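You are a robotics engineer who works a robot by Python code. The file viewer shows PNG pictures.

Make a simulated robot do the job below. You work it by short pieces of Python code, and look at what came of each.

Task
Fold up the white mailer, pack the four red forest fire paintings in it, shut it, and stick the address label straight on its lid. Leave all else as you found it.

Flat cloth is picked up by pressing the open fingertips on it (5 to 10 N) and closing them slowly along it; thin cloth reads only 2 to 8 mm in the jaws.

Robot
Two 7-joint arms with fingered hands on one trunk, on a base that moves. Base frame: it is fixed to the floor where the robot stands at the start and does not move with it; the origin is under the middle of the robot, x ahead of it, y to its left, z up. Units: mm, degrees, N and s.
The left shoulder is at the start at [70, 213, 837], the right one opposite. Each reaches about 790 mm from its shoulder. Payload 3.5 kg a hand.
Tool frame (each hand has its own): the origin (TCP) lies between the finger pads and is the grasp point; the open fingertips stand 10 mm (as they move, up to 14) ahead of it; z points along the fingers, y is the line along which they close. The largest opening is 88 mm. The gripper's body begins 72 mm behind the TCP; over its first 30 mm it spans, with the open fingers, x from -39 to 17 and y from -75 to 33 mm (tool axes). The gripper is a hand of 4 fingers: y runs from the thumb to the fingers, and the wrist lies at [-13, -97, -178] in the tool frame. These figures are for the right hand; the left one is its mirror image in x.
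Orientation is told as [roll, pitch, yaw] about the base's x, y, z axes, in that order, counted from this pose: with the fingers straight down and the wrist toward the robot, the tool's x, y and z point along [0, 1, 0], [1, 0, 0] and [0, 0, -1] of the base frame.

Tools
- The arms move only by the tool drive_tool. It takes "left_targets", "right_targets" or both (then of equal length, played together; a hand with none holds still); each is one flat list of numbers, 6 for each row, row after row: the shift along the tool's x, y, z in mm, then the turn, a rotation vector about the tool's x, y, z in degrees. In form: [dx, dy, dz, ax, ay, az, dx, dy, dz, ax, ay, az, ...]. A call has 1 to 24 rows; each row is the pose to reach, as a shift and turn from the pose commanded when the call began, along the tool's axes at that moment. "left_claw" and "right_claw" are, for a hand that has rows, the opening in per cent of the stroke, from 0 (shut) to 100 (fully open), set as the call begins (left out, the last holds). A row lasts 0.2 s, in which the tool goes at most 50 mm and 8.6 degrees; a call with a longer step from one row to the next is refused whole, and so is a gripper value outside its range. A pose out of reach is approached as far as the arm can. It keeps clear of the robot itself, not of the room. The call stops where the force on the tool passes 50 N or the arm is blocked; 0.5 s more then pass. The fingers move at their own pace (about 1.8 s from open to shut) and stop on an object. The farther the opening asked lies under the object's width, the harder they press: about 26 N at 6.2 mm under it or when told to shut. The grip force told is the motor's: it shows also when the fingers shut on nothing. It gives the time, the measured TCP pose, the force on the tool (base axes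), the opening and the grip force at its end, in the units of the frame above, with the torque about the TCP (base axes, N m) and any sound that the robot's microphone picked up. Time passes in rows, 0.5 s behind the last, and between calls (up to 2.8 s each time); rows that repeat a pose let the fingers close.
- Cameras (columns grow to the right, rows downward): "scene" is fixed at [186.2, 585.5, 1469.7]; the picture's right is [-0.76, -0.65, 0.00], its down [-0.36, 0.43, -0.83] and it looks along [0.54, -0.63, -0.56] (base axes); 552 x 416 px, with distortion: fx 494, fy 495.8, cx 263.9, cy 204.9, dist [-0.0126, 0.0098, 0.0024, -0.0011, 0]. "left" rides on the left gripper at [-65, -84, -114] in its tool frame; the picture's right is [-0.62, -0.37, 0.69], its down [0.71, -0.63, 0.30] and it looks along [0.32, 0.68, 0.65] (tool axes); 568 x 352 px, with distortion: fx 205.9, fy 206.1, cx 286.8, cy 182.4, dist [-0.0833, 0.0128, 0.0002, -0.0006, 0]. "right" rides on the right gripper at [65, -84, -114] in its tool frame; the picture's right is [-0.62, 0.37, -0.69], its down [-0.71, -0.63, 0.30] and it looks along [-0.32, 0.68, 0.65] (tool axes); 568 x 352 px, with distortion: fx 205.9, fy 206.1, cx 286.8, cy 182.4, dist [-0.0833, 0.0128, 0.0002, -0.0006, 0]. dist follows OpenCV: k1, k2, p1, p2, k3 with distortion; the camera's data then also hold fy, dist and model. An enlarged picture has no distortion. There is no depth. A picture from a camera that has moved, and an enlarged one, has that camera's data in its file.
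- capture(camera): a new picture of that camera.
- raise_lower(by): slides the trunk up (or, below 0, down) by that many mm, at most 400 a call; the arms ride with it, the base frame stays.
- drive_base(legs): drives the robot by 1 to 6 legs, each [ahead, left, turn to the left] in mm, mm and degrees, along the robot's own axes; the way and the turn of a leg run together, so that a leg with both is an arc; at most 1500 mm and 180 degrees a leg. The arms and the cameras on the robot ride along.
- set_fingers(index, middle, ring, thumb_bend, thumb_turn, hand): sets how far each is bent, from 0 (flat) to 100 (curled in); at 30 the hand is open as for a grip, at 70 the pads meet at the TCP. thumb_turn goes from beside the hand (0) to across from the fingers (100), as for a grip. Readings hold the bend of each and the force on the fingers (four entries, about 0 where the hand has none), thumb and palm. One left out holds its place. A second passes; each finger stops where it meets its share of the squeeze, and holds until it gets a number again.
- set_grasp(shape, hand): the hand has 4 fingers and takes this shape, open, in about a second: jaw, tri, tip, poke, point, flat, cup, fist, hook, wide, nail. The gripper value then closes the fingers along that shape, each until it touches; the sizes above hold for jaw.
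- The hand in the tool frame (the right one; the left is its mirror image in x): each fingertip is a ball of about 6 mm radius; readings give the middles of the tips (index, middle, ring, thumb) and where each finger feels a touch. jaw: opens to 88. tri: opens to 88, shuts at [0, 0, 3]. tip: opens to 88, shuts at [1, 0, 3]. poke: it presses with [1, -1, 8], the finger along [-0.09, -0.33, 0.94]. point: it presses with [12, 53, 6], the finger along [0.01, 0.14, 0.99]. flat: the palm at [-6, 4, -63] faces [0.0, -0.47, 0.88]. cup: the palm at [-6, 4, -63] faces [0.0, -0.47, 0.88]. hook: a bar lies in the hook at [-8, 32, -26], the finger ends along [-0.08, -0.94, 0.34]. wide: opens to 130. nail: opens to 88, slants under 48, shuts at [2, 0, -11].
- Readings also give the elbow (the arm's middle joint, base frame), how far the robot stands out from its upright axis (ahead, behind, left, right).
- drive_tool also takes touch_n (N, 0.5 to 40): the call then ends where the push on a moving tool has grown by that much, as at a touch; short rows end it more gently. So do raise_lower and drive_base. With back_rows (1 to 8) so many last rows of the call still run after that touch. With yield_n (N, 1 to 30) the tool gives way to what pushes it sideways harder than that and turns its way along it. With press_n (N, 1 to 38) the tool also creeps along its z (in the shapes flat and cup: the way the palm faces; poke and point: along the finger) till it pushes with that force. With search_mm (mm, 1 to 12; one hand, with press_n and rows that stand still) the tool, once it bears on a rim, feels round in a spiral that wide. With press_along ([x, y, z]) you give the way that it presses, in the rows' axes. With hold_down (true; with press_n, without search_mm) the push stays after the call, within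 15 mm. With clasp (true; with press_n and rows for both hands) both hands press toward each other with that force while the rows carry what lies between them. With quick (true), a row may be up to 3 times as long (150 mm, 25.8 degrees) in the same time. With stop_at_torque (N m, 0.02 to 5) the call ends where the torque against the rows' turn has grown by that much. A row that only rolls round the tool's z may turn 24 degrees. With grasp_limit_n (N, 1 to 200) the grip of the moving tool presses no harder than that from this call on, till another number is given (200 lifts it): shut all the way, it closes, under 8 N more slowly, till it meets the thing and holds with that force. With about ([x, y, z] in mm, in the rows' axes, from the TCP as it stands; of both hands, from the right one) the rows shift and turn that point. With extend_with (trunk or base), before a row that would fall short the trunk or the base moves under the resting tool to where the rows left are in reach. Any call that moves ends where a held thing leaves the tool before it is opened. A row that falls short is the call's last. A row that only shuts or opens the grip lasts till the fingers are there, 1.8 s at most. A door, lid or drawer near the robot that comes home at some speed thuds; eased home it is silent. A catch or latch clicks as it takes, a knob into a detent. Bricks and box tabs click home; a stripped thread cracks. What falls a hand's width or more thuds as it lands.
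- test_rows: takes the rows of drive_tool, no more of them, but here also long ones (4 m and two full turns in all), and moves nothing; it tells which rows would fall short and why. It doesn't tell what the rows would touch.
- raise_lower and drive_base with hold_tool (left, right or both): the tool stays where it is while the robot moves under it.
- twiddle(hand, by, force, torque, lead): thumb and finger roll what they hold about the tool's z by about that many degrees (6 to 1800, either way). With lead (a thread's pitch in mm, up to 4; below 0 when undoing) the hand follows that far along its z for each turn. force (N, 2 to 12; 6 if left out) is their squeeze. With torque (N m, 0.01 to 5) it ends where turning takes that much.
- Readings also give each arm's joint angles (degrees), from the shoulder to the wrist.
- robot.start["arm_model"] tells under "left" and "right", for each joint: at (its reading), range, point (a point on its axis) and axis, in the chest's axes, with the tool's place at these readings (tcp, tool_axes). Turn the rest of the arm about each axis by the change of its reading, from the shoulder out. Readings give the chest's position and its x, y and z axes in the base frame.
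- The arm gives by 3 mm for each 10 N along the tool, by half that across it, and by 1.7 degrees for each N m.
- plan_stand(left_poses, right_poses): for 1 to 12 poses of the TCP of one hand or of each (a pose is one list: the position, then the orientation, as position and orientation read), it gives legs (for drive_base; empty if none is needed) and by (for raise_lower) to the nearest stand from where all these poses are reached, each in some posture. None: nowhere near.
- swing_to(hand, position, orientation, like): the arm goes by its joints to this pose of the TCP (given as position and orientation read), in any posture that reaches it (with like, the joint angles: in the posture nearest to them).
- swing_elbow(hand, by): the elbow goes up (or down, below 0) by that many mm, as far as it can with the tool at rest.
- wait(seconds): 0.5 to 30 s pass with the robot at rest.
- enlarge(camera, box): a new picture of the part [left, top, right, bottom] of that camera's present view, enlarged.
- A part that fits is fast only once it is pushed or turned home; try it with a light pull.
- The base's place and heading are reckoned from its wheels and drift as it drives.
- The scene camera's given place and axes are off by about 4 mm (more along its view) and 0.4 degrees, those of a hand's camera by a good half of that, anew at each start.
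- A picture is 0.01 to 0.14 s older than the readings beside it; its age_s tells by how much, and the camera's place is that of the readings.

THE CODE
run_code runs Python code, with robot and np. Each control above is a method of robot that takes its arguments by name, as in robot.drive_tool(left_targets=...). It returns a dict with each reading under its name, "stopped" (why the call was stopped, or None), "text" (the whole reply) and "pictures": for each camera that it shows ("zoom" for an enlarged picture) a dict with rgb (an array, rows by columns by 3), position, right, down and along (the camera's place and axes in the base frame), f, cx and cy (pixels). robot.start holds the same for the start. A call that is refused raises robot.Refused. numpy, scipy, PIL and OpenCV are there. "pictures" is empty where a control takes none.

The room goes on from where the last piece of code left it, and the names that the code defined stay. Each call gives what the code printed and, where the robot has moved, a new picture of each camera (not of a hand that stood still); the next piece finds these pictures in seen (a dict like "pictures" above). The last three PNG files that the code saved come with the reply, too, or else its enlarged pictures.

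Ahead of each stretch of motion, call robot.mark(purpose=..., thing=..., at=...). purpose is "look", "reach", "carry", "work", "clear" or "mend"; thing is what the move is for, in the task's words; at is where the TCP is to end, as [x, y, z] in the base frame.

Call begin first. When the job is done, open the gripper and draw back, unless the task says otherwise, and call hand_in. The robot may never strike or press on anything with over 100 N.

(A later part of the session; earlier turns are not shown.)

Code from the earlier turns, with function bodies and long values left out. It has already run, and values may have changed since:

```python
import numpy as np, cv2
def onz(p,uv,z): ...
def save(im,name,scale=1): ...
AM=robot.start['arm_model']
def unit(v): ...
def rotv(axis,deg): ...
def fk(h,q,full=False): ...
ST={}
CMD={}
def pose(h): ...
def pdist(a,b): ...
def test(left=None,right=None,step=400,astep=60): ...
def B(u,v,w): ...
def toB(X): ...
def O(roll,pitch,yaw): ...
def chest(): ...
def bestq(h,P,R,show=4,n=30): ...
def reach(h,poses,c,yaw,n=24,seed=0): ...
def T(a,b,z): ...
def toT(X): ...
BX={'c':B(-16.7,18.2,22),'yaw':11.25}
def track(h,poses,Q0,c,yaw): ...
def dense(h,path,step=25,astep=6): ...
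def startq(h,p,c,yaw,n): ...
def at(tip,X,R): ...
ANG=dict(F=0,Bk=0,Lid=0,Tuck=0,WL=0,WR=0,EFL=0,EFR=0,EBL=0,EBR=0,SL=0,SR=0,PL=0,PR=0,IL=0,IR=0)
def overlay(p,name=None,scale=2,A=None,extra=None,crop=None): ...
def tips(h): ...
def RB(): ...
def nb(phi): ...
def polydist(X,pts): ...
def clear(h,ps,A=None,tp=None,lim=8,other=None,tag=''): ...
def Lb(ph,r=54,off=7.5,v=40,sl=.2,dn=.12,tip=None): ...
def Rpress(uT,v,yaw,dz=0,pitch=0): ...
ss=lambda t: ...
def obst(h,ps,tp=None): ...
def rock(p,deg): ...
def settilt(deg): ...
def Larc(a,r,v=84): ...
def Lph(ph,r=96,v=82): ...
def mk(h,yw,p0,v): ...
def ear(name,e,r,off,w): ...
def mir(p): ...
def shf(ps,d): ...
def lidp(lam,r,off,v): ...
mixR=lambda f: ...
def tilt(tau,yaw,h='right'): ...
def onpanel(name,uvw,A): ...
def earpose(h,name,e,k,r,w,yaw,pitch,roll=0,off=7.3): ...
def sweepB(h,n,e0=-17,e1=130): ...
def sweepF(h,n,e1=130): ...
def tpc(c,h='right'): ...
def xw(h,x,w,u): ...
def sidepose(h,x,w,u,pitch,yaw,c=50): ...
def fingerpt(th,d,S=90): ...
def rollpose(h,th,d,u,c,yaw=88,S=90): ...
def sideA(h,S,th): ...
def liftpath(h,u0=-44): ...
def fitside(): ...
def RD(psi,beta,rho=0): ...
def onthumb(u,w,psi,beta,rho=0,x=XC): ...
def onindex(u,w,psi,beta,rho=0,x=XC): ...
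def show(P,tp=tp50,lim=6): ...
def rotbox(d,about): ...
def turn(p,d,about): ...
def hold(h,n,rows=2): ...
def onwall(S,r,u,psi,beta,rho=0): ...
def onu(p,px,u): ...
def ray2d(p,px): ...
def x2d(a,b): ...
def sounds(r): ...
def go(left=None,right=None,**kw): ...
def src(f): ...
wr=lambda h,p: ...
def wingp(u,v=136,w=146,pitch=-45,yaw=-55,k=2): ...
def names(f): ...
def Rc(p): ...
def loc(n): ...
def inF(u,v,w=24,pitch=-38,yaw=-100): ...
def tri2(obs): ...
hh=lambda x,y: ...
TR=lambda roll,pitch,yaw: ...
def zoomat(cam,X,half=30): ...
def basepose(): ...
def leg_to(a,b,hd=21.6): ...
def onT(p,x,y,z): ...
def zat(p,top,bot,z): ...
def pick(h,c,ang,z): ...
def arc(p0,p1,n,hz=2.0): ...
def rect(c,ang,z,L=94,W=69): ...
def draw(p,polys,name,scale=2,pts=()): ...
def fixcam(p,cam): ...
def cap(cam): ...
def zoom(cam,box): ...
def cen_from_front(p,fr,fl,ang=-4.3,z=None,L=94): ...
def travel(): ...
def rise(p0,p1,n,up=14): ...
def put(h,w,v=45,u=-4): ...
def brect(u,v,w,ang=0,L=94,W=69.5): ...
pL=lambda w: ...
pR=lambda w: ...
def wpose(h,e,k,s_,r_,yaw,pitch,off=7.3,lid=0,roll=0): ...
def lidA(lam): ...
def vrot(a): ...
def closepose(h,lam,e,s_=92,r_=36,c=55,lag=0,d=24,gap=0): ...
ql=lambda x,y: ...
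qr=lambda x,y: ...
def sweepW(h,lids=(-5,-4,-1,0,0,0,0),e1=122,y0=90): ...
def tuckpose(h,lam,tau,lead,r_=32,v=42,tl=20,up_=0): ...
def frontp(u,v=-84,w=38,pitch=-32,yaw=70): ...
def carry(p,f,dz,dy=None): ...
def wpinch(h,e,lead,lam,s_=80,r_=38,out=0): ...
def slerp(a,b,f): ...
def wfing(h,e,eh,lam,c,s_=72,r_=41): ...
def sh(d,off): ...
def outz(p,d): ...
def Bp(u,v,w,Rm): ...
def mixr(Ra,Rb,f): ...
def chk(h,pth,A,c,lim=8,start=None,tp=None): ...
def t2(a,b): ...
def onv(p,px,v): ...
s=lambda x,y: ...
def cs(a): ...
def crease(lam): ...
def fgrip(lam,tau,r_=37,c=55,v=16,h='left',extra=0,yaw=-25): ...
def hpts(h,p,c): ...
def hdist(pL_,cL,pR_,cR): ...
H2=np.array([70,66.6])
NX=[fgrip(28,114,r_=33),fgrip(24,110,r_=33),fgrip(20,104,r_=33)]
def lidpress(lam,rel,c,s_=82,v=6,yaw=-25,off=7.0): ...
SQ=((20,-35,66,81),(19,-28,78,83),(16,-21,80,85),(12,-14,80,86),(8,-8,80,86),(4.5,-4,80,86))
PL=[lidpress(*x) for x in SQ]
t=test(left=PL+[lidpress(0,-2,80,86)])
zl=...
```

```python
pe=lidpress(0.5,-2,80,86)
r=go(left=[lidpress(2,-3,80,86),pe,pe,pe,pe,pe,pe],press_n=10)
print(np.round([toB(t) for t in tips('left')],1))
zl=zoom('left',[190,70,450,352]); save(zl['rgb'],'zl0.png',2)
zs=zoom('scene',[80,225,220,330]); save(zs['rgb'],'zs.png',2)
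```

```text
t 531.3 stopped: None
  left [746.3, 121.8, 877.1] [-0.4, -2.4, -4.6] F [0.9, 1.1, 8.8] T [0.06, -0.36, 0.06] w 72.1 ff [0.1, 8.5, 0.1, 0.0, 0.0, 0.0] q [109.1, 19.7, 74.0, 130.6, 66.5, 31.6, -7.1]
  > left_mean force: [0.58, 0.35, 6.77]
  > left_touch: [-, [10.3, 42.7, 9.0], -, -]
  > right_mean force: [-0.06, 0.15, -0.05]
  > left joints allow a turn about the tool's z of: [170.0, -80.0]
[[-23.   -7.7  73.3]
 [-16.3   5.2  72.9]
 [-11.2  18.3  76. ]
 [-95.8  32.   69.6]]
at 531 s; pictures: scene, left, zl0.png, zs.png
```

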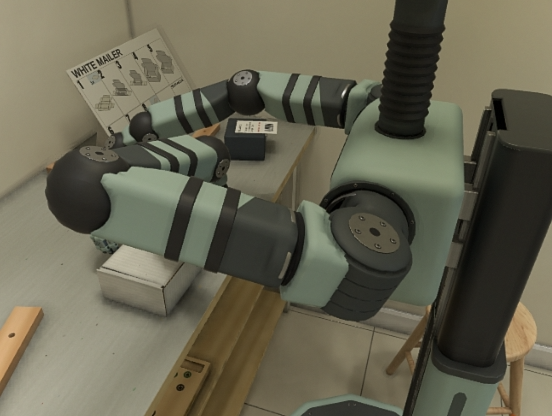

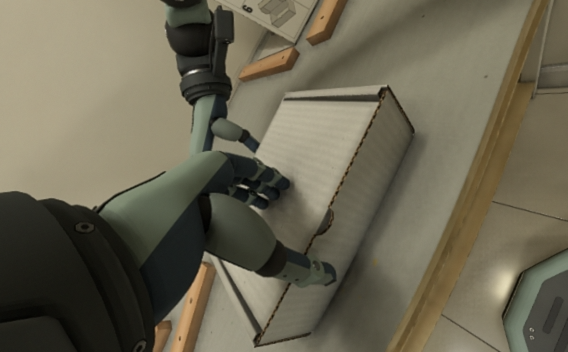

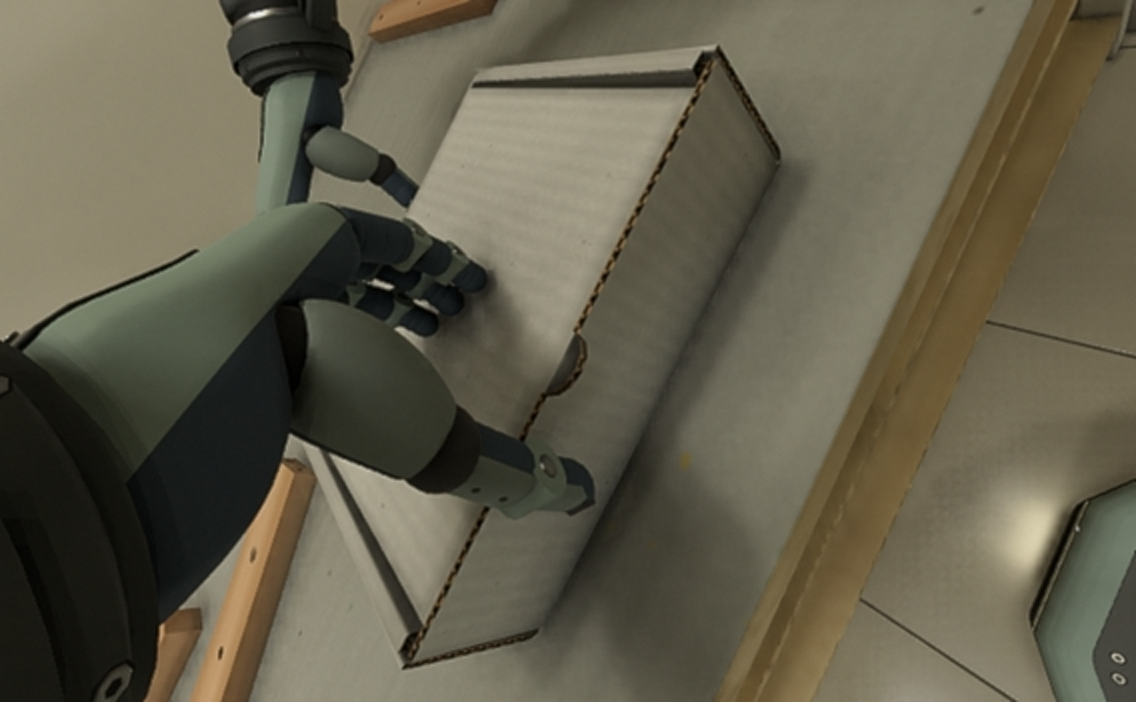

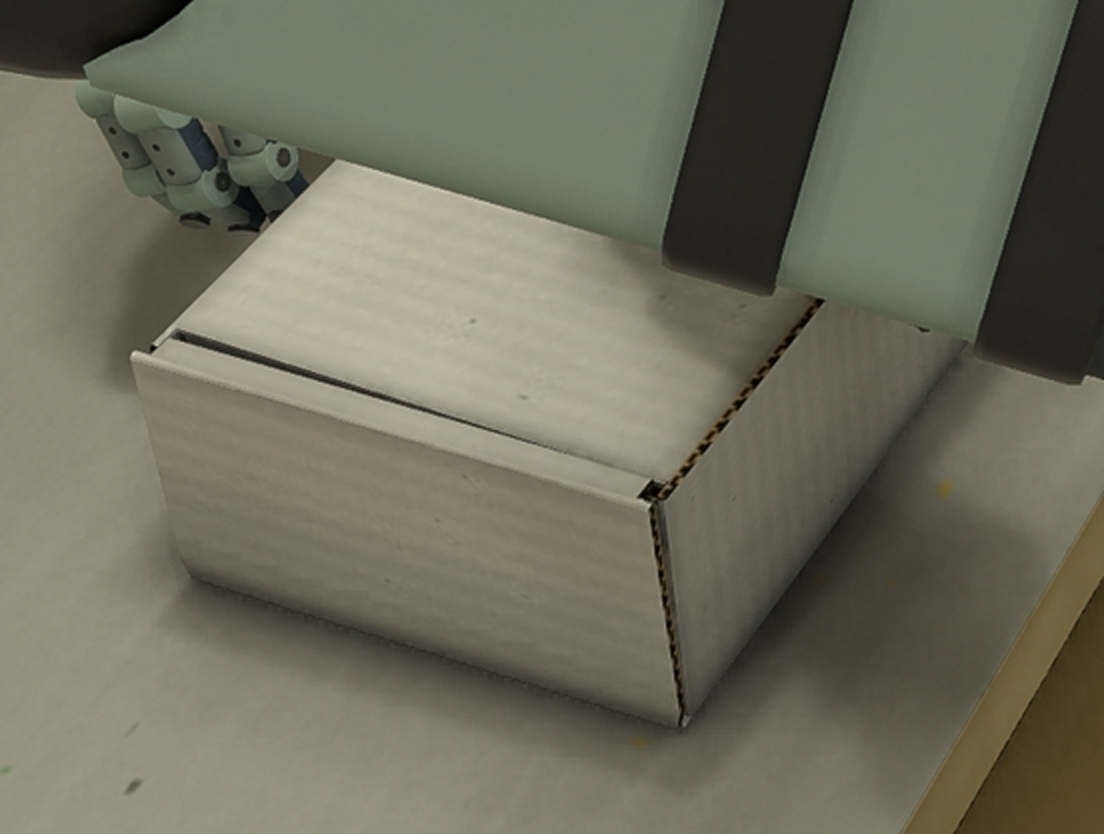

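```python
z1=zoom('scene',[220,108,286,166]); save(z1['rgb'],'z1.png',2)
z2=zoom('scene',[165,80,210,120]); save(z2['rgb'],'z2.png',2)
z3=zoom('scene',[232,114,282,142]); save(z3['rgb'],'z3.png',2)
print(basepose(),chest())
```

```text
(array([369. , -36.4,   0. ]), 21.3) (array([ 372.9,  -32. , 1102.7]), array([[ 9.325e-01, -3.612e-01,  2.800e-03],
       [ 3.612e-01,  9.325e-01,  1.200e-03],
       [-3.100e-03, -1.000e-04,  1.000e+00]]))
at 531 s; pictures: z1.png, z2.png, z3.png
```

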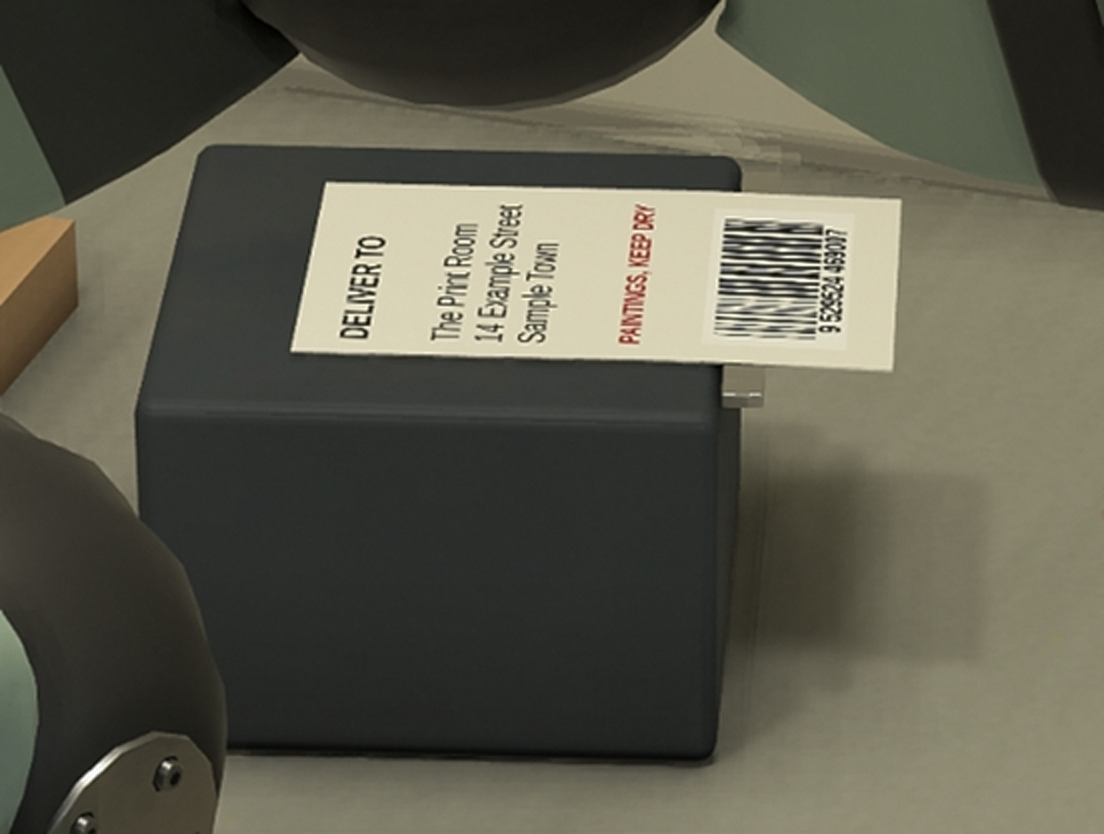

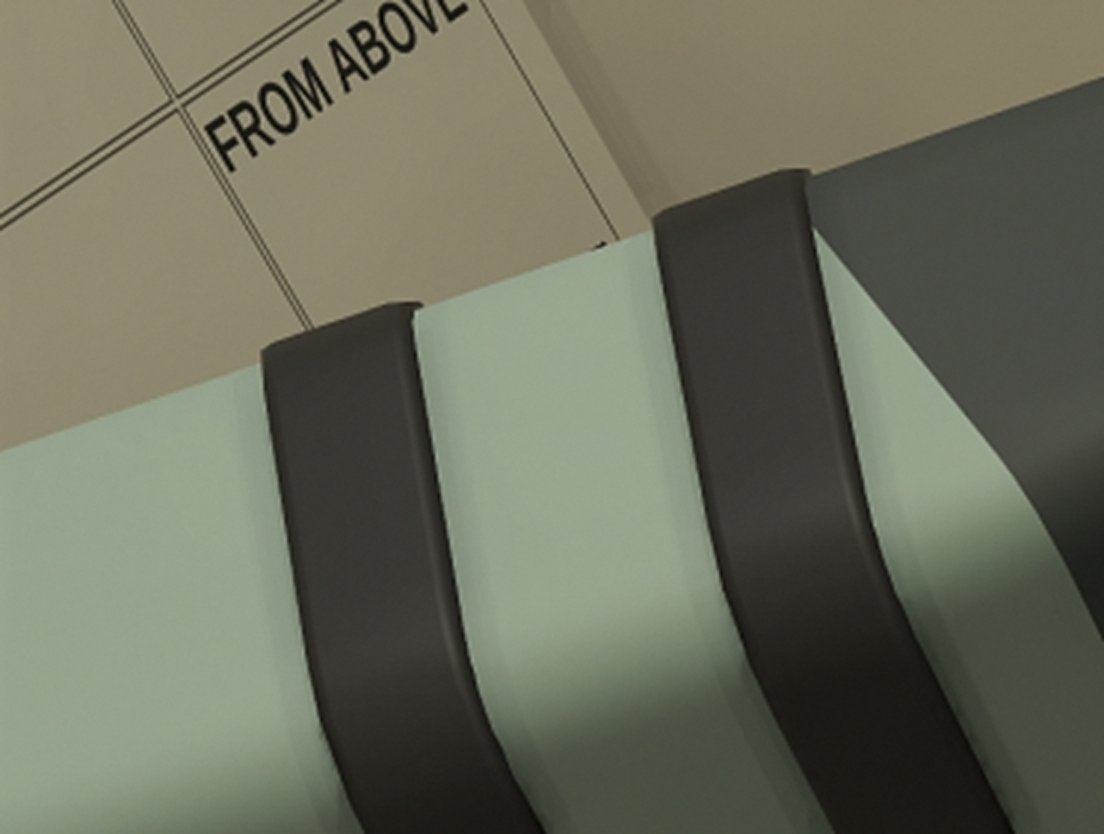

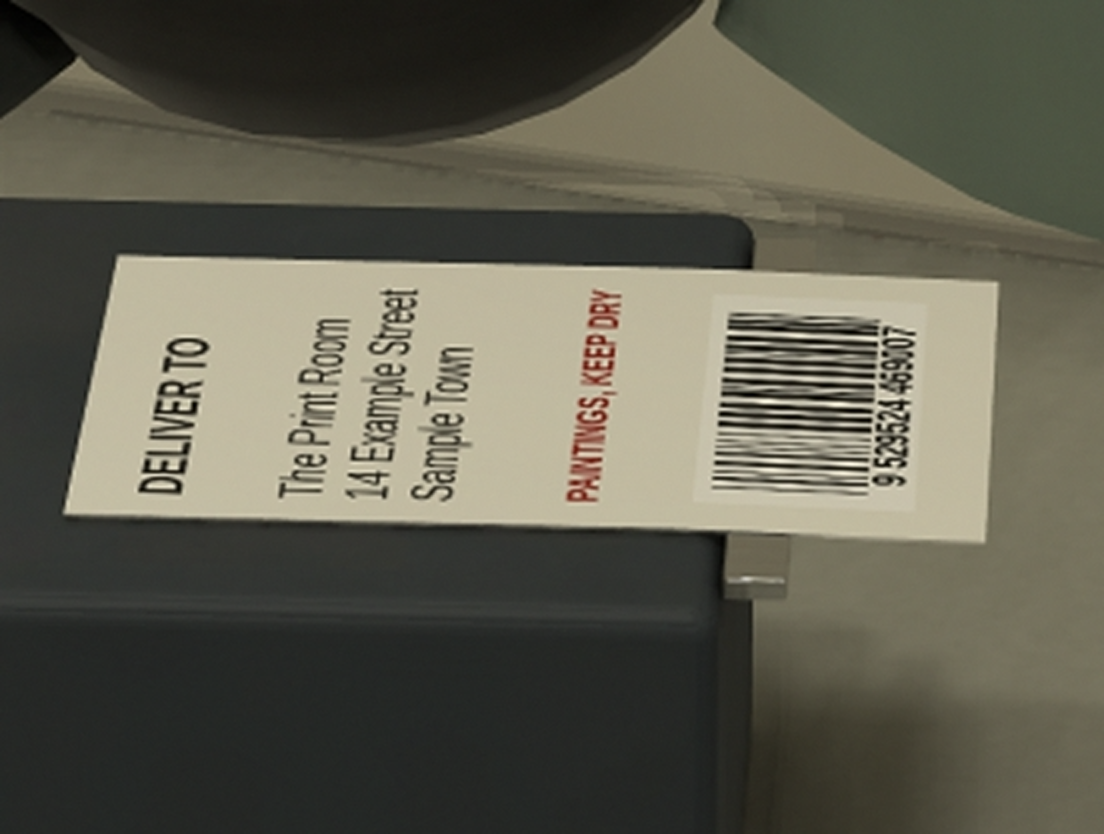

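```python
print(z1['rgb'].shape)
# dispenser: bottom front-left corner, top corner
Pb=onz(z1,s(714,762),800.2); print('bottom corner',toT(Pb).round(1))
for z in(876,880,884,888): print(z,toT(onz(z1,s(718,420),z)).round(1))
ZL=884
LS=[onz(z3,s(*p),ZL) for p in((63,515),(118,255),(1000,283),(985,543))]
print(np.round([toT(p) for p in LS],1),[round(np.linalg.norm(LS[i]-LS[(i+1)%4]),1) for i in range(4)])
for p in((790,535),(724,533),(788,580),(755,235)): print(toT(onz(z3,s(*p),ZL-1)).round(1))
# box corners in scene and by the left camera
BS_=[onz(zs,s(*p),z) for p,z in(((133,353),871),((652,505),871),((190,577),800.2),((683,726),800.2))]
print('scene box',np.round([toT(p) for p in BS_],1))
BL_=[onz(zl,s(*p),z) for p,z in(((403,667),871),((718,45),871),((478,70),871),((538,634),800.2),((780,160),800.2))]
print('hand box',np.round([toT(p) for p in BL_],1),np.round([toB(p) for p in BL_],1))
```

```text
(417, 552, 3)
bottom corner [ 779.1 -671.5  800.2]
876 [ 776.8 -666.7  876. ]
880 [ 774.1 -659.   880. ]
884 [ 771.5 -651.3  884. ]
888 [ 768.9 -643.6  888. ]
[[ 856.9 -652.4  884. ]
 [ 878.4 -725.8  884. ]
 [ 768.4 -754.3  884. ]
 [ 747.3 -681.5  884. ]] [np.float64(76.5), np.float64(113.6), np.float64(75.8), np.float64(113.4)]
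[ 771.2 -677.9  883. ]
[ 779.  -675.8  883. ]
[ 767.5 -666.   883. ]
[ 803.5 -760.3  883. ]
scene box [[895.7 -69.4 871. ]
 [758.1 -63.4 871. ]
 [895.1 -69.1 800.2]
 [759.8 -64.4 800.2]]
hand box [[ 732.9  -61.2  871. ]
 [ 718.6 -278.7  871. ]
 [ 850.4 -285.4  871. ]
 [ 734.2  -59.9  800.2]
 [ 720.4 -277.9  800.2]] [[ -66.1  114.4   68.2]
 [ -75.3 -103.3   68.2]
 [  56.7 -106.9   68.2]
 [ -64.9  115.8   -2.6]
 [ -73.4 -102.5   -2.6]]
at 531 s; pictures: none, as the robot has not moved
```

```python
ZL=878
LS=[onz(z3,s(*p),ZL) for p in((63,515),(118,255),(1000,283),(985,543))]
def sc2od(P):
    a=toT(P); d=a[:2]-np.array([758.9,-63.9]); c_,s_=cs(-0.7)
    q=np.array([733.5,-60.6])+np.array([c_*d[0]-s_*d[1],s_*d[0]+c_*d[1]]); return T(q[0],q[1],a[2])
LO=[sc2od(p) for p in LS]; print(np.round([toT(p) for p in LO],1),[round(np.linalg.norm(LO[i]-LO[(i+1)%4]),1) for i in range(4)])
ax=unit((LO[0]+LO[1]-LO[2]-LO[3])); psi=np.degrees(np.arctan2(ax[1],ax[0])); print('psi',psi,psi-21.6)
E=(LO[2]+LO[3])/2
# box
fr=(BL_[3]+BL_[4])/2; d=BL_[3]-BL_[4]; yaw=np.degrees(np.arctan2(d[1],d[0]))-90; print('yaw',yaw)
BX['yaw']=yaw+0.3; BX['c']=np.array([fr[0],fr[1],802.8])+RB()@np.array([67.5,0,0]); print(BX,toT(BX['c']))
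ANG.update(Bk=90,Lid=90,Tuck=90,WL=90,WR=90,F=88.5)
overlay(zl,'zl.png')
def Rup(psi,tilt=0):   # thumb on top, z forward, tilted down by tilt
    c_,s_=cs(psi); R_=np.array([[s_,0,c_],[-c_,0,s_],[0,-1,0.]]); return rotv([-s_,c_,0],tilt)@R_
def Rdn(psi,tilt=0): return Rup(psi,tilt)@rotv([0,0,1],180)
print(np.linalg.det(Rup(10)),Rup(0,20).round(2))
for nm,f in(('up',Rup),('dn',Rdn)):
    for P_,R_ in((E+ax*8,f(psi,0)),(E-ax*60,f(psi,0)),(B(-48,0,90),f(BX['yaw'],12))):
        print(nm,toT(P_).round(0)); bestq('right',P_,R_,show=2)
```

```text
[[ 828.9 -661.9  878. ]
 [ 849.7 -736.3  878. ]
 [ 738.3 -763.7  878. ]
 [ 717.9 -689.9  878. ]] [np.float64(77.3), np.float64(114.8), np.float64(76.5), np.float64(114.5)]
psi 35.60213268906599 14.002132689065988
yaw 17.98365993071701
{'c': array([802.5244785 , 131.88442096, 802.8       ]), 'yaw': np.float64(18.28365993071701), 'pitch': 0, 'roll': 0} [ 794.71828293 -172.80593121  802.8       ]
0.9999999999999999 [[ 0.   -0.34  0.94]
 [-1.    0.    0.  ]
 [ 0.   -0.94 -0.34]]
up [ 736. -725.  878.]
  margin 37 [ 41. 110.  95.  99.  -7. -23.  84.] elbow [ 571. -490. 1162.]
  margin 36 [ 38. 111.  96.  99.  -9. -23.  85.] elbow [ 575. -488. 1166.]
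up [ 670. -741.  878.]
  margin 31 [ 11. 116.  94.  97. -41. -25.  95.] elbow [ 596. -471. 1205.]
  margin 31 [ 18. 116.  92.  98. -36. -26.  93.] elbow [ 584. -475. 1202.]
up [ 747. -170.  893.]
  margin 6 [ 121.  -17.   65.  125.   78.   19. -126.] elbow [ 698.  -15. 1235.]
  margin 6 [ 121.  -17.   65.  125.   78.   19. -126.] elbow [ 700.  -16. 1234.]
dn [ 736. -725.  878.]
  margin 5 [  -6.   43. -142.   48.   51.  -77. -166.] elbow [ 592. -405.  899.]
  margin 2 [ 168.  139.   21.   58.  -22.  -76. -107.] elbow [ 569. -400.  886.]
dn [ 670. -741.  878.]
  margin 12 [ -19.   42. -135.   53.   45.  -82. -158.] elbow [ 547. -421.  903.]
  margin 5 [ 158.  142.   35.   61.   -9.  -81. -114.] elbow [ 527. -410.  890.]
dn [ 747. -170.  893.]
  margin 9 [ -9.   2. 119. 110. -56. -24. 163.] elbow [ 477. -206.  809.]
  margin 7 [-26. -10. 140. 113. -23. -30. 152.] elbow [ 390. -179.  835.]
at 531 s; pictures: zl.png
```

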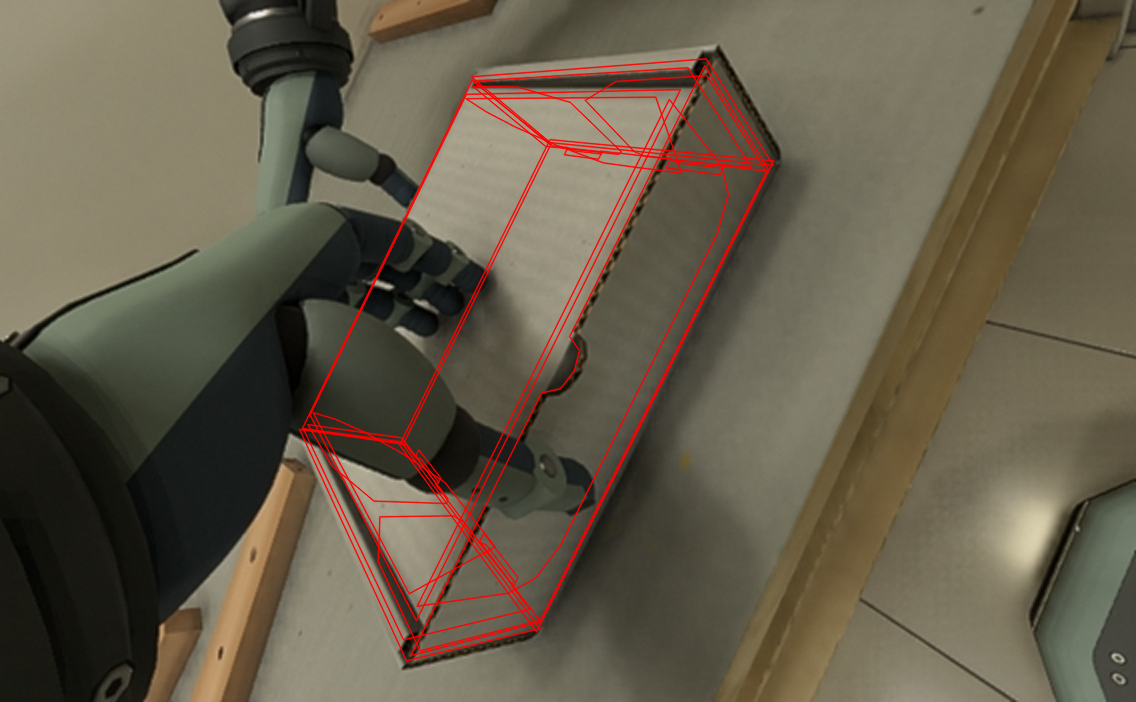

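```python
print(ST['stands out'],ST['trunk travel left (down, up)'])
c0=chest()[0]
o=reach('right',[(B(-48,0,90),Rup(BX['yaw'],12))],c0,21.2); print(type(o),o if not isinstance(o,(list,tuple)) else [np.shape(x) for x in o]); print(o)
o=startq('right',(B(-48,0,90),Rup(BX['yaw'],12)),c0,21.2,20); print(type(o),np.shape(o))
o2=track('right',[(B(-48,0,90),Rup(BX['yaw'],12))]*2,o,c0,21.2); print([np.shape(x) for x in o2])
```

```text
[665.0, 265.0, 355.0, 331.0] [-668.0, 172.0]
<class 'tuple'> [(1,), (1, 7), (1, 7, 3)]
(array([5.3940667]), array([[ 120.58001752,  -16.51855276,   65.19484049,  124.57234242,
          78.6059333 ,   18.94066885, -126.39411555]]), array([[[ 488.71832615, -142.28062081, 1103.1       ],
        [ 513.15446788, -205.20221365, 1103.19018416],
        [ 572.12513492, -155.35990506, 1146.53063528],
        [ 700.26501785,  -15.65462898, 1233.32951913],
        [ 568.4875326 ,   87.69944087, 1085.33313192],
        [ 607.02161341,   80.52075882, 1024.54233376],
        [ 641.28080492,   91.8723806 ,  983.01188132]]]))
<class 'numpy.ndarray'> (2, 7)
[(2,), (2, 2, 7)]
at 531 s; pictures: none, as the robot has not moved
```

```python
res=[]
for nm,f in(('up',Rup),('dn',Rdn)):
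  for da in(0,-80,-160):
    for dz in(0,-120,-240):
      for rel_ in(0,20):
        c=c0+T(da,0,0)-T(0,0,0)+np.array([0,0,dz])
        P_=[(E+ax*8,f(psi+rel_,0)),(E-ax*50,f(psi+rel_,0)),(B(-48,0,90),f(BX['yaw']+rel_,12)),(B(-90,0,90),f(BX['yaw']+rel_,12))]
        m,Q,J=reach('right',P_,c,21.2,n=20)
        print(nm,da,dz,rel_,m.round(0),Q[0].round(0),Q[2].round(0),'elb',toT(J[0][3]).round(0),toT(J[2][3]).round(0))
```

```text
up 0 0 0 [36. 31.  6. -9.] [ 40. 111.  96.  99.  -8. -23.  85.] [ 122.  -17.   65.  125.   77.   19. -126.] elb [ 353. -666. 1164.] [ 642. -270. 1237.]
up 0 0 20 [45. 39.  8.  3.] [ 94. 102.  70.  77.  39. -46.  47.] [ 23.  13. 125. 136.  -1. 107.  42.] elb [ 365. -674. 1091.] [ 532. -425.  841.]
up 0 -120 0 [32. 23. 15.  2.] [ 95. 114.  96. 100.  52. -22.  72.] [ 151.   -8.   70.  128.   61.   -3. -135.] elb [ 304. -660.  978.] [ 552. -312. 1230.]
up 0 -120 20 [28. 25. -9. -9.] [ 21. 118. 119.  86. -11. -55.  89.] [110.  25. 100. 131.  83.  11. 171.] elb [ 370. -651. 1099.] [ 662. -479. 1084.]
up 0 -240 0 [10. 12.  8. -9.] [ 80. 107. 134.  92.  74. -26.  74.] [ 162.    2.   75.  118.   65.  -22. -152.] elb [ 337. -667.  894.] [ 500. -363. 1142.]
up 0 -240 20 [19. 17. -9. -9.] [ 19. 128. 128.  81. -18. -66. 105.] [136.  20.  99. 118.  83. -13. 171.] elb [ 363. -626. 1024.] [ 597. -456. 1072.]
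up -80 0 0 [47. 41. 11.  1.] [113. 100.  53.  87.  27. -19.  71.] [ 122.  -12.   55.  111.   63.   18. -147.] elb [ 302. -674. 1077.] [ 571. -298. 1241.]
up -80 0 20 [57. 51. 13. 11.] [106.  87.  52.  65.  27. -48.  58.] [ 39.  13. 113. 120. -52. 102.   4.] elb [ 359. -674. 1096.] [ 517. -423.  884.]
up -80 -120 0 [29. 34. 15.  5.] [112. 100.  82.  88.  55. -17.  71.] [ 146.   -8.   57.  114.   54.   -2. -150.] elb [ 301. -675.  971.] [ 494. -316. 1215.]
up -80 -120 20 [19. 21. -9.  2.] [146.  59. -40.  61. -65. -44. 132.] [110.  18.  94. 118.  83.  18. 171.] elb [ 413. -644. 1082.] [ 592. -446. 1085.]
up -80 -240 0 [ 8. 15. 10.  3.] [162.  34. -60.  82. -62. -27. 147.] [ 160.   -3.   59.  105.   54.  -21. -162.] elb [ 406. -566. 1078.] [ 435. -341. 1134.]
up -80 -240 20 [11. 18.  2. -9.] [158.  69.  29.  49.  73. -57.  43.] [132.  17.  92. 109.  80.  -2. 170.] elb [ 388. -650.  964.] [ 536. -438. 1059.]
up -160 0 0 [66. 55. 13. 11.] [102.  81.  53.  72.  13. -23.  84.] [ 40.   1. 134.  98.   8.  98.  56.] elb [ 309. -668. 1100.] [ 447. -366.  890.]
up -160 0 20 [43. 55. 20.  7.] [ 92.  69.  47.  45.  -6. -56.  86.] [ 93.  17.  83. 100.  64.  35. 150.] elb [ 365. -649. 1088.] [ 532. -439. 1118.]
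up -160 -120 0 [42. 34. 11.  1.] [128.  84.  54.  74.  42. -22.  77.] [ 143.  -12.   44.   97.   42.   -7. -161.] elb [ 294. -671. 1005.] [ 431. -299. 1197.]
up -160 -120 20 [46. 32. 14.  5.] [122.  70.  42.  48.  34. -58.  65.] [113.  16.  83. 100.  70.  16. 158.] elb [ 353. -650. 1030.] [ 511. -434. 1095.]
up -160 -240 0 [18. 15.  6.  3.] [152.  72.  41.  65.  55. -30.  78.] [ 157.  -12.   42.   89.   38.  -26. -166.] elb [ 310. -655.  948.] [ 374. -302. 1117.]
up -160 -240 20 [31. 22. 13.  5.] [132.  60.   5.  33. -45. -73. 139.] [131.  13.  81.  91.  71.  -3. 155.] elb [ 371. -634.  944.] [ 466. -422. 1052.]
dn 0 0 0 [ 5.  6.  2. -9.] [  -6.   44. -142.   47.   53.  -77. -167.] [  8.   8.  99. 107. -82. -15. 170.] elb [ 404. -596.  900.] [ 448. -391.  811.]
dn 0 0 20 [-9. -9.  1.  1.] [ 27.  52. -10.   3.  -6. 114.  61.] [-18.  10. 138. 120. -22. -18. 171.] elb [ 457. -615.  932.] [ 330. -411.  817.]
dn 0 -120 0 [24. 19.  1.  7.] [  -5.   35. -119.   77.   54.  -50. -148.] [ 18.   3.  96. 128. -83.  -3. 144.] elb [ 393. -571.  757.] [ 495. -367.  702.]
dn 0 -120 20 [ 3. 10.  1. -9.] [  -6.   57. -144.   54.   47.  -82. -140.] [ 34.  22.  85. 137. -83.  10. 163.] elb [ 408. -637.  836.] [ 558. -464.  745.]
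dn 0 -240 0 [33. 26.  1. -9.] [  -3.   41. -114.   92.   45.  -37. -127.] [ 27. -15. 105. 138. -83.   9. 116.] elb [ 402. -592.  656.] [ 534. -279.  618.]
dn 0 -240 20 [21. 25. -9. -9.] [  -6.   57. -126.   71.   42.  -64. -120.] [  74.   33.   76.  143.  -83.   37. -171.] elb [ 402. -640.  721.] [ 652. -518.  785.]
dn -80 0 0 [ 1. -9.  1. -9.] [ 39.  39.  -0.   3.  48. 103.  95.] [  3.  -1. 125.  99. -55. -17. 171.] elb [ 444. -567.  908.] [ 353. -353.  810.]
dn -80 0 20 [-9. -9.  7.  3.] [ 57.  43. -31.  23.   2. 114.  67.] [  22.   22.  102.  105.  -63.   -3. -165.] elb [ 479. -593.  971.] [ 433. -466.  842.]
dn -80 -120 0 [14. 12.  2.  7.] [   9.   41. -133.   63.   52.  -49. -155.] [ 30.   5. 103. 115. -82.   9. 159.] elb [ 371. -588.  778.] [ 474. -376.  729.]
dn -80 -120 20 [1. 2. 1. 7.] [ 62.  56. -48.   3. -49. 112.  30.] [  2.   4. 141. 126. -21.  10. 171.] elb [ 442. -637.  897.] [ 357. -381.  689.]
dn -80 -240 0 [17. 29.  1.  8.] [  11.   45. -130.   80.   42.  -35. -134.] [ 40.  -6. 113. 124. -83.  22. 137.] elb [ 375. -604.  676.] [ 516. -322.  647.]
dn -80 -240 20 [ 3. 10. 10.  3.] [ 45.  62. 144.  28. -75. -71. -31.] [128.  17.  57. 134.  36. 102. -17.] elb [ 446. -633.  772.] [ 557. -445. 1030.]
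dn -160 0 0 [-9. 10.  1. -9.] [ 60.  38. -24.  23.   1. 102.  51.] [  8. -11. 142.  86. -38. -20. 171.] elb [ 423. -571.  968.] [ 305. -309.  822.]
dn -160 0 20 [-9. -9.  8. 10.] [ 65.  39. -39.  24.   1. 113.  64.] [  46.   19.   81.   84.  -76.   12. -142.] elb [ 429. -580.  990.] [ 447. -449.  901.]
dn -160 -120 0 [4. 5. 3. 1.] [ 83.  35. -24.  44.  40. 111.  90.] [108.   0.  43. 105.   7. 112. -37.] elb [ 470. -561.  930.] [ 528. -364. 1057.]
dn -160 -120 20 [-9.  6. 11.  6.] [ 66.  46. -36.   7.  -0. 101.  72.] [121.  -9.  24. 110.  16. 104.  -1.] elb [ 406. -607.  885.] [ 504. -323. 1109.]
dn -160 -240 0 [21. 17. 12. 14.] [ 43.  73. 126.  56. -56. -31. -71.] [118.  12.  59. 112.  11. 103. -51.] elb [ 327. -655.  794.] [ 508. -419.  987.]
dn -160 -240 20 [12.  4. 25. 18.] [ 88.  48. -56.  14. -31. 100.  54.] [135.   2.  41. 116.  46.  90.  14.] elb [ 419. -616.  841.] [ 464. -370. 1059.]
at 531 s; pictures: none, as the robot has not moved
```

```python
def marg(h,Q):
    rg=np.array(AM[h]['range']); return np.minimum(Q-rg[:,0],rg[:,1]-Q).min(-1)
LP=at(tpc(8,'left')[1],B(42,0,76),O(0,-35,-80))
for da in(0,-70,-140):
  for db in(120,190,260):
    for dz in(80,0,-90):
      c=c0+T(da,db,0)-T(0,0,0)+np.array([0,0,dz]); out=[]
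      for rel_ in(0,14):
        P_=[(B(-48,0,90),Rup(BX['yaw']+rel_,12)),(B(-85,0,95),Rup(BX['yaw']+rel_,12))]
        m,Q,J=reach('right',P_,c,21.2,n=16); out.append((m.round(0).tolist(),Q[0].round(0).astype(int).tolist()))
      m,Q,J=reach('left',[LP],c,21.2,n=12)
      print(da,db,dz,out,'L',m.round(0))
```

```text
0 120 80 [([9.0, 2.0], [111, -11, 39, 135, 71, 45, -121]), ([5.0, -9.0], [37, 44, 88, 139, -62, 85, 21])] L [45.]
0 120 0 [([-9.0, -9.0], [117, 4, 59, 143, 83, 32, -127]), ([-9.0, -9.0], [106, 24, 69, 143, 83, 39, -159])] L [48.]
0 120 -90 [([-9.0, -9.0], [26, -22, -146, 140, 12, 114, -33]), ([-9.0, -9.0], [121, 31, 83, 143, 83, 11, -167])] L [50.]
0 190 80 [([4.0, -9.0], [104, 16, 40, 140, 75, 58, -139]), ([3.0, -9.0], [45, 62, 112, 141, 60, 60, 130])] L [33.]
0 190 0 [([-9.0, -9.0], [112, 27, 60, 143, 83, 36, -148]), ([-9.0, -9.0], [105, -22, -3, 143, 83, 93, -85])] L [36.]
0 190 -90 [([-9.0, -9.0], [112, -22, -27, 143, 83, 114, -61]), ([-9.0, -9.0], [23, -22, -146, 143, -3, 114, -55])] L [38.]
0 260 80 [([4.0, -9.0], [22, 61, 143, 140, 78, 62, 142]), ([5.0, -9.0], [33, 82, 116, 139, 28, 46, 102])] L [18.]
0 260 0 [([-9.0, -9.0], [100, -22, -20, 143, 83, 98, -66]), ([-9.0, -9.0], [99, -22, -31, 143, 83, 114, -69])] L [22.]
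0 260 -90 [([-9.0, -9.0], [24, -22, -146, 143, 19, 114, -21]), ([-9.0, -9.0], [25, -22, -146, 143, 14, 114, -37])] L [24.]
-70 120 80 [([17.0, 15.0], [118, -6, 30, 123, 44, 39, -148]), ([10.0, 11.0], [100, 30, 53, 126, 47, 50, 162])] L [34.]
-70 120 0 [([14.0, 6.0], [133, -1, 37, 130, 46, 29, -150]), ([11.0, 3.0], [23, 24, 135, 133, -45, 102, -2])] L [39.]
-70 120 -90 [([11.0, 4.0], [147, 8, 44, 133, 48, 13, -155]), ([1.0, -9.0], [164, -22, 5, 136, -15, 17, -171])] L [42.]
-70 190 80 [([13.0, 10.0], [123, -7, 10, 128, 18, 45, -159]), ([17.0, 9.0], [41, 55, 125, 127, 61, 54, 118])] L [20.]
-70 190 0 [([10.0, 1.0], [37, 41, 117, 134, -62, 105, 9]), ([9.0, -9.0], [86, 56, 92, 135, 72, 40, 150])] L [27.]
-70 190 -90 [([6.0, -9.0], [162, -9, 8, 138, 4, 17, -165]), ([6.0, -9.0], [116, 54, 80, 138, 74, 20, 161])] L [29.]
-70 260 80 [([17.0, 9.0], [72, 63, 87, 127, 52, 53, 139]), ([18.0, 10.0], [42, 71, 120, 126, 42, 41, 106])] L [-9.]
-70 260 0 [([9.0, -9.0], [114, 57, 57, 135, 61, 39, 163]), ([11.0, 2.0], [57, 71, 124, 133, 67, 34, 127])] L [10.]
-70 260 -90 [([3.0, -9.0], [119, 59, 76, 137, 80, 22, 169]), ([8.0, -9.0], [112, 71, 85, 136, 71, 17, 142])] L [14.]
-140 120 80 [([12.0, 19.0], [118, -7, 23, 109, 30, 29, -160]), ([22.0, 25.0], [100, 29, 53, 111, 37, 39, 150])] L [-9.]
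-140 120 0 [([14.0, 17.0], [34, 19, 133, 115, -36, 100, 16]), ([14.0, 12.0], [112, 31, 57, 117, 49, 31, 158])] L [19.]
-140 120 -90 [([10.0, 4.0], [153, -13, 18, 118, 14, 6, -158]), ([12.0, 4.0], [117, 35, 73, 118, 65, 20, 160])] L [27.]
-140 190 80 [([9.0, 11.0], [102, 33, 51, 112, 45, 42, 163]), ([31.0, 23.0], [75, 52, 86, 113, 44, 41, 121])] L [-9.]
-140 190 0 [([8.0, 8.0], [137, -12, 2, 120, 3, 23, -164]), ([25.0, 17.0], [108, 49, 63, 119, 48, 30, 141])] L [-9.]
-140 190 -90 [([5.0, 1.0], [154, -11, 2, 122, 0, 10, -167]), ([22.0, 14.0], [126, 47, 60, 121, 55, 17, 150])] L [-9.]
-140 260 80 [([32.0, 24.0], [73, 57, 90, 112, 49, 45, 131]), ([32.0, 24.0], [72, 64, 89, 112, 37, 33, 109])] L [-9.]
-140 260 0 [([23.0, 14.0], [101, 55, 72, 118, 60, 35, 149]), ([27.0, 18.0], [83, 65, 94, 117, 55, 28, 121])] L [-9.]
-140 260 -90 [([14.0, 8.0], [128, 50, 58, 120, 62, 19, 158]), ([25.0, 16.0], [127, 60, 58, 119, 54, 13, 135])] L [-9.]
at 531 s; pictures: none, as the robot has not moved
```

```python
bp=basepose()[0]
def chestat(da,db,dz,dyaw): return c0+T(da,db,0)-T(0,0,0)+np.array([0,0,dz])
LPs=[at(tpc(8,'left')[1],B(35,5,76),O(0,p_,y_)) for p_,y_ in((-35,-50),(-20,-45))]
for da,db in((-100,120),(-160,120),(-100,200),(-160,200),(-220,160)):
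  for dy in(0,-15):
    for dz in(100,0):
      c=chestat(da,db,dz,dy); out=[]
      for rel_ in(0,12):
        P_=[(B(-48,0,90),Rup(BX['yaw']+rel_,12)),(B(-85,0,95),Rup(BX['yaw']+rel_,12))]
        m,Q,J=reach('right',P_,c,21.2+dy,n=16); out.append((m.round(0).tolist(),Q[0].round(0).astype(int).tolist()))
      m,Q,J=reach('left',LPs,c,21.2+dy,n=12)
      print(da,db,dy,dz,out,'L',m.round(0))
```

```text
-100 120 0 100 [([28.0, 22.0], [25, 23, 119, 113, -56, 85, 10]), ([15.0, 15.0], [98, 28, 51, 117, 41, 48, 157])] L [39. 34.]
-100 120 0 0 [([15.0, 7.0], [131, 1, 35, 124, 42, 26, -157]), ([11.0, 6.0], [39, 27, 118, 125, -73, 104, -13])] L [43. 36.]
-100 120 -15 100 [([24.0, 30.0], [25, 6, 123, 102, -31, 80, 16]), ([33.0, 29.0], [70, 21, 89, 102, 51, 51, 125])] L [55. 40.]
-100 120 -15 0 [([16.0, 12.0], [38, 6, 120, 110, -39, 99, 13]), ([19.0, 15.0], [95, 18, 82, 110, 64, 36, 153])] L [42. 44.]
-160 120 0 100 [([10.0, 18.0], [114, -9, 19, 103, 26, 27, -162]), ([23.0, 31.0], [98, 26, 51, 104, 34, 38, 149])] L [29. 24.]
-160 120 0 0 [([9.0, 13.0], [135, -14, 16, 112, 18, 16, -158]), ([13.0, 12.0], [112, 28, 56, 112, 48, 29, 159])] L [36. 29.]
-160 120 -15 100 [([30.0, 25.0], [67, 10, 97, 82, 54, 54, 125]), ([36.0, 39.0], [58, 16, 108, 87, 48, 51, 100])] L [55. 38.]
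-160 120 -15 0 [([12.0, 18.0], [41, -10, 128, 88, -72, 90, -29]), ([24.0, 23.0], [89, 15, 88, 94, 60, 33, 136])] L [58. 41.]
-100 200 0 100 [([9.0, 8.0], [98, 37, 50, 119, 45, 50, 163]), ([25.0, 17.0], [55, 57, 104, 119, 45, 50, 115])] L [24. 18.]
-100 200 0 0 [([11.0, 7.0], [35, 36, 125, 127, -69, 104, -5]), ([15.0, 7.0], [109, 52, 62, 129, 53, 35, 149])] L [29. 21.]
-100 200 -15 100 [([13.0, 21.0], [98, 16, 52, 106, 40, 40, 159]), ([37.0, 29.0], [61, 36, 101, 106, 47, 46, 108])] L [47. 42.]
-100 200 -15 0 [([3.0, 13.0], [113, 18, 58, 114, 52, 30, 169]), ([29.0, 21.0], [101, 32, 72, 115, 51, 30, 141])] L [51. 45.]
-160 200 0 100 [([16.0, 26.0], [99, 33, 50, 105, 39, 40, 156]), ([38.0, 29.0], [70, 51, 89, 106, 40, 41, 115])] L [ 7. -9.]
-160 200 0 0 [([9.0, 7.0], [35, 21, 138, 111, -73, 101, -26]), ([30.0, 21.0], [102, 49, 70, 114, 51, 30, 138])] L [20. 11.]
-160 200 -15 100 [([32.0, 31.0], [55, 22, 115, 88, 50, 56, 104]), ([49.0, 43.0], [84, 26, 71, 91, 34, 31, 120])] L [41. 36.]
-160 200 -15 0 [([20.0, 16.0], [101, 19, 71, 97, 55, 28, 152]), ([31.0, 29.0], [109, 22, 58, 100, 37, 19, 141])] L [47. 40.]
-220 160 0 100 [([15.0, 28.0], [97, 21, 50, 88, 38, 30, 157]), ([42.0, 44.0], [69, 38, 95, 89, 42, 38, 111])] L [-9. -9.]
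-220 160 0 0 [([9.0, 12.0], [111, 23, 54, 96, 49, 23, 163]), ([28.0, 26.0], [110, 32, 55, 98, 40, 20, 144])] L [-9. -9.]
-220 160 -15 100 [([20.0, 34.0], [94, -2, 51, 69, 35, 20, 152]), ([29.0, 40.0], [57, 12, 118, 69, 43, 44, 81])] L [38. 33.]
-220 160 -15 0 [([27.0, 23.0], [93, 8, 80, 74, 57, 27, 140]), ([36.0, 32.0], [97, 13, 74, 79, 46, 18, 129])] L [47. 39.]
at 531 s; pictures: none, as the robot has not moved
```

```python
REL=10
Rg=Rup(psi+REL,2)
PG=(E-ax*55+np.array([0,0,3.]),Rg)
pr0=CMD['right']; Ra=pr0[1]; print(toT(pr0[0]),pdist(pr0,PG))
pathR=[(pr0[0]+RB()@np.array([12,-4,22.]),Ra),(T(880,-215,935),mixr(Ra,Rg,.08)),(T(850,-310,985),mixr(Ra,Rg,.28)),(T(790,-440,1000),mixr(Ra,Rg,.52)),(T(715,-580,965),mixr(Ra,Rg,.76)),(T(668,-690,912),mixr(Ra,Rg,.94)),PG]
for p in pathR: print(toT(p[0]).round(0),'wrist',toT(wr('right',p)).round(0),'cam',toT(p[0]+p[1]@np.array([65,-84,-114.])).round(0))
pl0=pose('left'); RL=O(0,-30,-45)
pathL=[(pl0[0]+np.array([0,0,8.]),pl0[1]),(pl0[0]+np.array([0,0,30.]),pl0[1]),Bp(-40,40,135,mixr(pl0[1],RL,.5)),Bp(-20,75,150,RL)]
t=test(right=pathR); t=test(left=pathL)
d=dense('right',pathR,20,6)
o=track('right',d,np.array([ST['right_joint angles']]),c0,21.2); print(o[0],np.round(o[1][:,0][::3] if o[1].shape[0]==len(d) else o[1][0][::3],0))
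```

```text
[ 873.64747726 -174.43010622  850.95583021] (np.float64(600.418327138465), np.float64(156.19533330399452))
[ 885. -179.  873.] wrist [ 953. -321. 1002.] cam [ 859. -292.  977.]
[ 880. -215.  935.] wrist [ 943. -338. 1084.] cam [ 851. -324. 1043.]
[ 850. -310.  985.] wrist [ 878. -387. 1171.] cam [ 811. -410. 1098.]
[ 790. -440. 1000.] wrist [ 747. -478. 1195.] cam [ 735. -534. 1111.]
[ 715. -580.  965.] wrist [ 598. -611. 1128.] cam [ 646. -676. 1066.]
[ 668. -690.  912.] wrist [ 511. -739. 1031.] cam [ 594. -792. 1003.]
[ 675. -740.  881.] wrist [ 510. -799.  984.] cam [ 600. -845.  969.]
right hand would fall short: row 5, 6, 7 (row 5: joint 5, 7 at its end (1 is at the shoulder); short by 76.0 mm and 18.0 degrees; another posture of the arm reaches the last pose; with extend_with the robot looks for a place from which the rows are in reach)
right fingertips at the last pose, as now bent (base frame): [[906.0, -442.0, 852.0], [895.0, -432.0, 851.0], [883.0, -424.0, 851.0], [903.0, -436.0, 912.0]]
every row is in reach
left fingertips at the last pose, as now bent (base frame): [[791.0, 175.0, 966.0], [798.0, 187.0, 967.0], [802.0, 200.0, 969.0], [728.0, 212.0, 926.0]]
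[-9.] [[  92.   12.   61.   45.   20.  -69.  -93.]
 [ 103.   16.   56.   54.   21.  -69.  -98.]
 [ 114.   20.   49.   65.   21.  -68. -107.]
 [ 127.   24.   39.   78.   20.  -65. -119.]
 [ 140.   27.   29.   91.   20.  -59. -132.]
 [ 151.   30.   19.  103.   20.  -51. -147.]
 [ 163.   33.    9.  113.   21.  -44. -164.]
 [ 167.   13.  -25.  122.  -19.  -34. -171.]
 [ 132.  -10.  -74.  119.  -83.  -20. -171.]
 [ 131.   -2.  -76.  110.  -83.  -23. -171.]
 [ 116.   10.  -88.   93.  -83.  -12. -171.]
 [ 154.   78.  -36.   41.  -83.  -85. -171.]
 [ 130.   86.  -26.   37.  -83.  -65. -171.]]
at 531 s; pictures: scene
```

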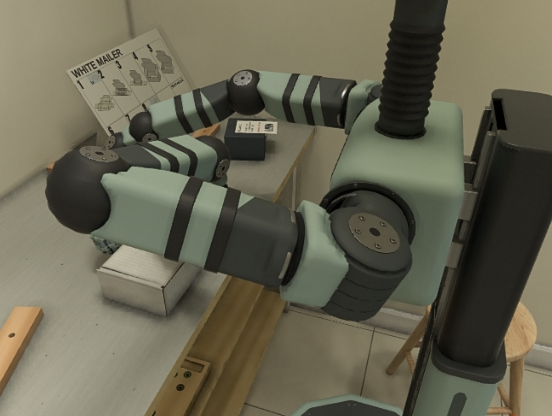

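```python
qn=np.array(ST['right_joint angles']); o=fk('right',qn); print([np.shape(x) for x in o])
cp,cR=chest()
def FKb(h,q):
    P_,R_=fk(h,np.array(q,float))[:2]; return cp+cR@P_,cR@R_
print(pdist(FKb('right',qn),pose('right')))
m,Q,J=reach('right',[PG],c0,21.2,n=40); print(m,Q.round(0),toT(J[0][3]).round(0))
p1=(T(880,-205,925),Ra)
d=dense('right',[pathR[0],p1],10,6); o=track('right',d,qn[None],c0,21.2); q1=o[1][-1,0] if o[1].shape[0]==len(d) else o[1][0,-1]; print(q1.round(0))
for t in np.linspace(0,1,11):
    p=FKb('right',q1+(Q[0]-q1)*t); Rt=rotv([0,0,1],-21.6)@p[1]
    print(round(t,1),toT(p[0]).round(0),'wr',toT(wr('right',p)).round(0),'z',Rt[:,2].round(2),'y',Rt[:,1].round(2))
```

```text
[(3,), (3, 3)]
(np.float64(1.7956101008058771), np.float64(0.14730243702749504))
[32.84760274] [[ 17. 114.  96.  90. -33. -38.  90.]] [ 375. -660. 1195.]
[100.  18.  61.  53.  23. -70. -92.]
0.0 [ 879. -205.  923.] wr [ 947. -347. 1052.] z [-0.37  0.27 -0.89] y [0.09 0.96 0.26]
0.1 [ 871. -244.  884.] wr [ 932. -409.  986.] z [-0.52  0.43 -0.74] y [0.42 0.88 0.22]
0.2 [ 859. -287.  850.] wr [ 901. -470.  927.] z [-0.58  0.61 -0.54] y [0.69 0.72 0.08]
0.3 [ 845. -337.  820.] wr [ 858. -531.  879.] z [-0.53  0.78 -0.33] y [ 0.85  0.52 -0.13]
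0.4 [ 826. -393.  797.] wr [ 804. -589.  845.] z [-0.37  0.92 -0.14] y [ 0.88  0.3  -0.37]
0.5 [ 804. -455.  781.] wr [ 743. -643.  828.] z [-0.14  0.99  0.  ] y [ 0.8   0.11 -0.59]
0.6 [ 777. -521.  776.] wr [ 681. -692.  829.] z [0.14 0.99 0.08] y [ 0.64 -0.03 -0.77]
0.7 [ 747. -587.  782.] wr [ 622. -733.  847.] z [0.41 0.91 0.09] y [ 0.44 -0.1  -0.89]
0.8 [ 717. -649.  803.] wr [ 571. -766.  881.] z [0.63 0.77 0.07] y [ 0.24 -0.12 -0.96]
0.9 [ 691. -701.  836.] wr [ 532. -789.  929.] z [0.8  0.59 0.02] y [ 0.08 -0.08 -0.99]
1.0 [ 674. -740.  880.] wr [ 509. -799.  984.] z [ 0.91  0.41 -0.04] y [-0.03 -0.01 -1.  ]
at 531 s; pictures: none, as the robot has not moved
```

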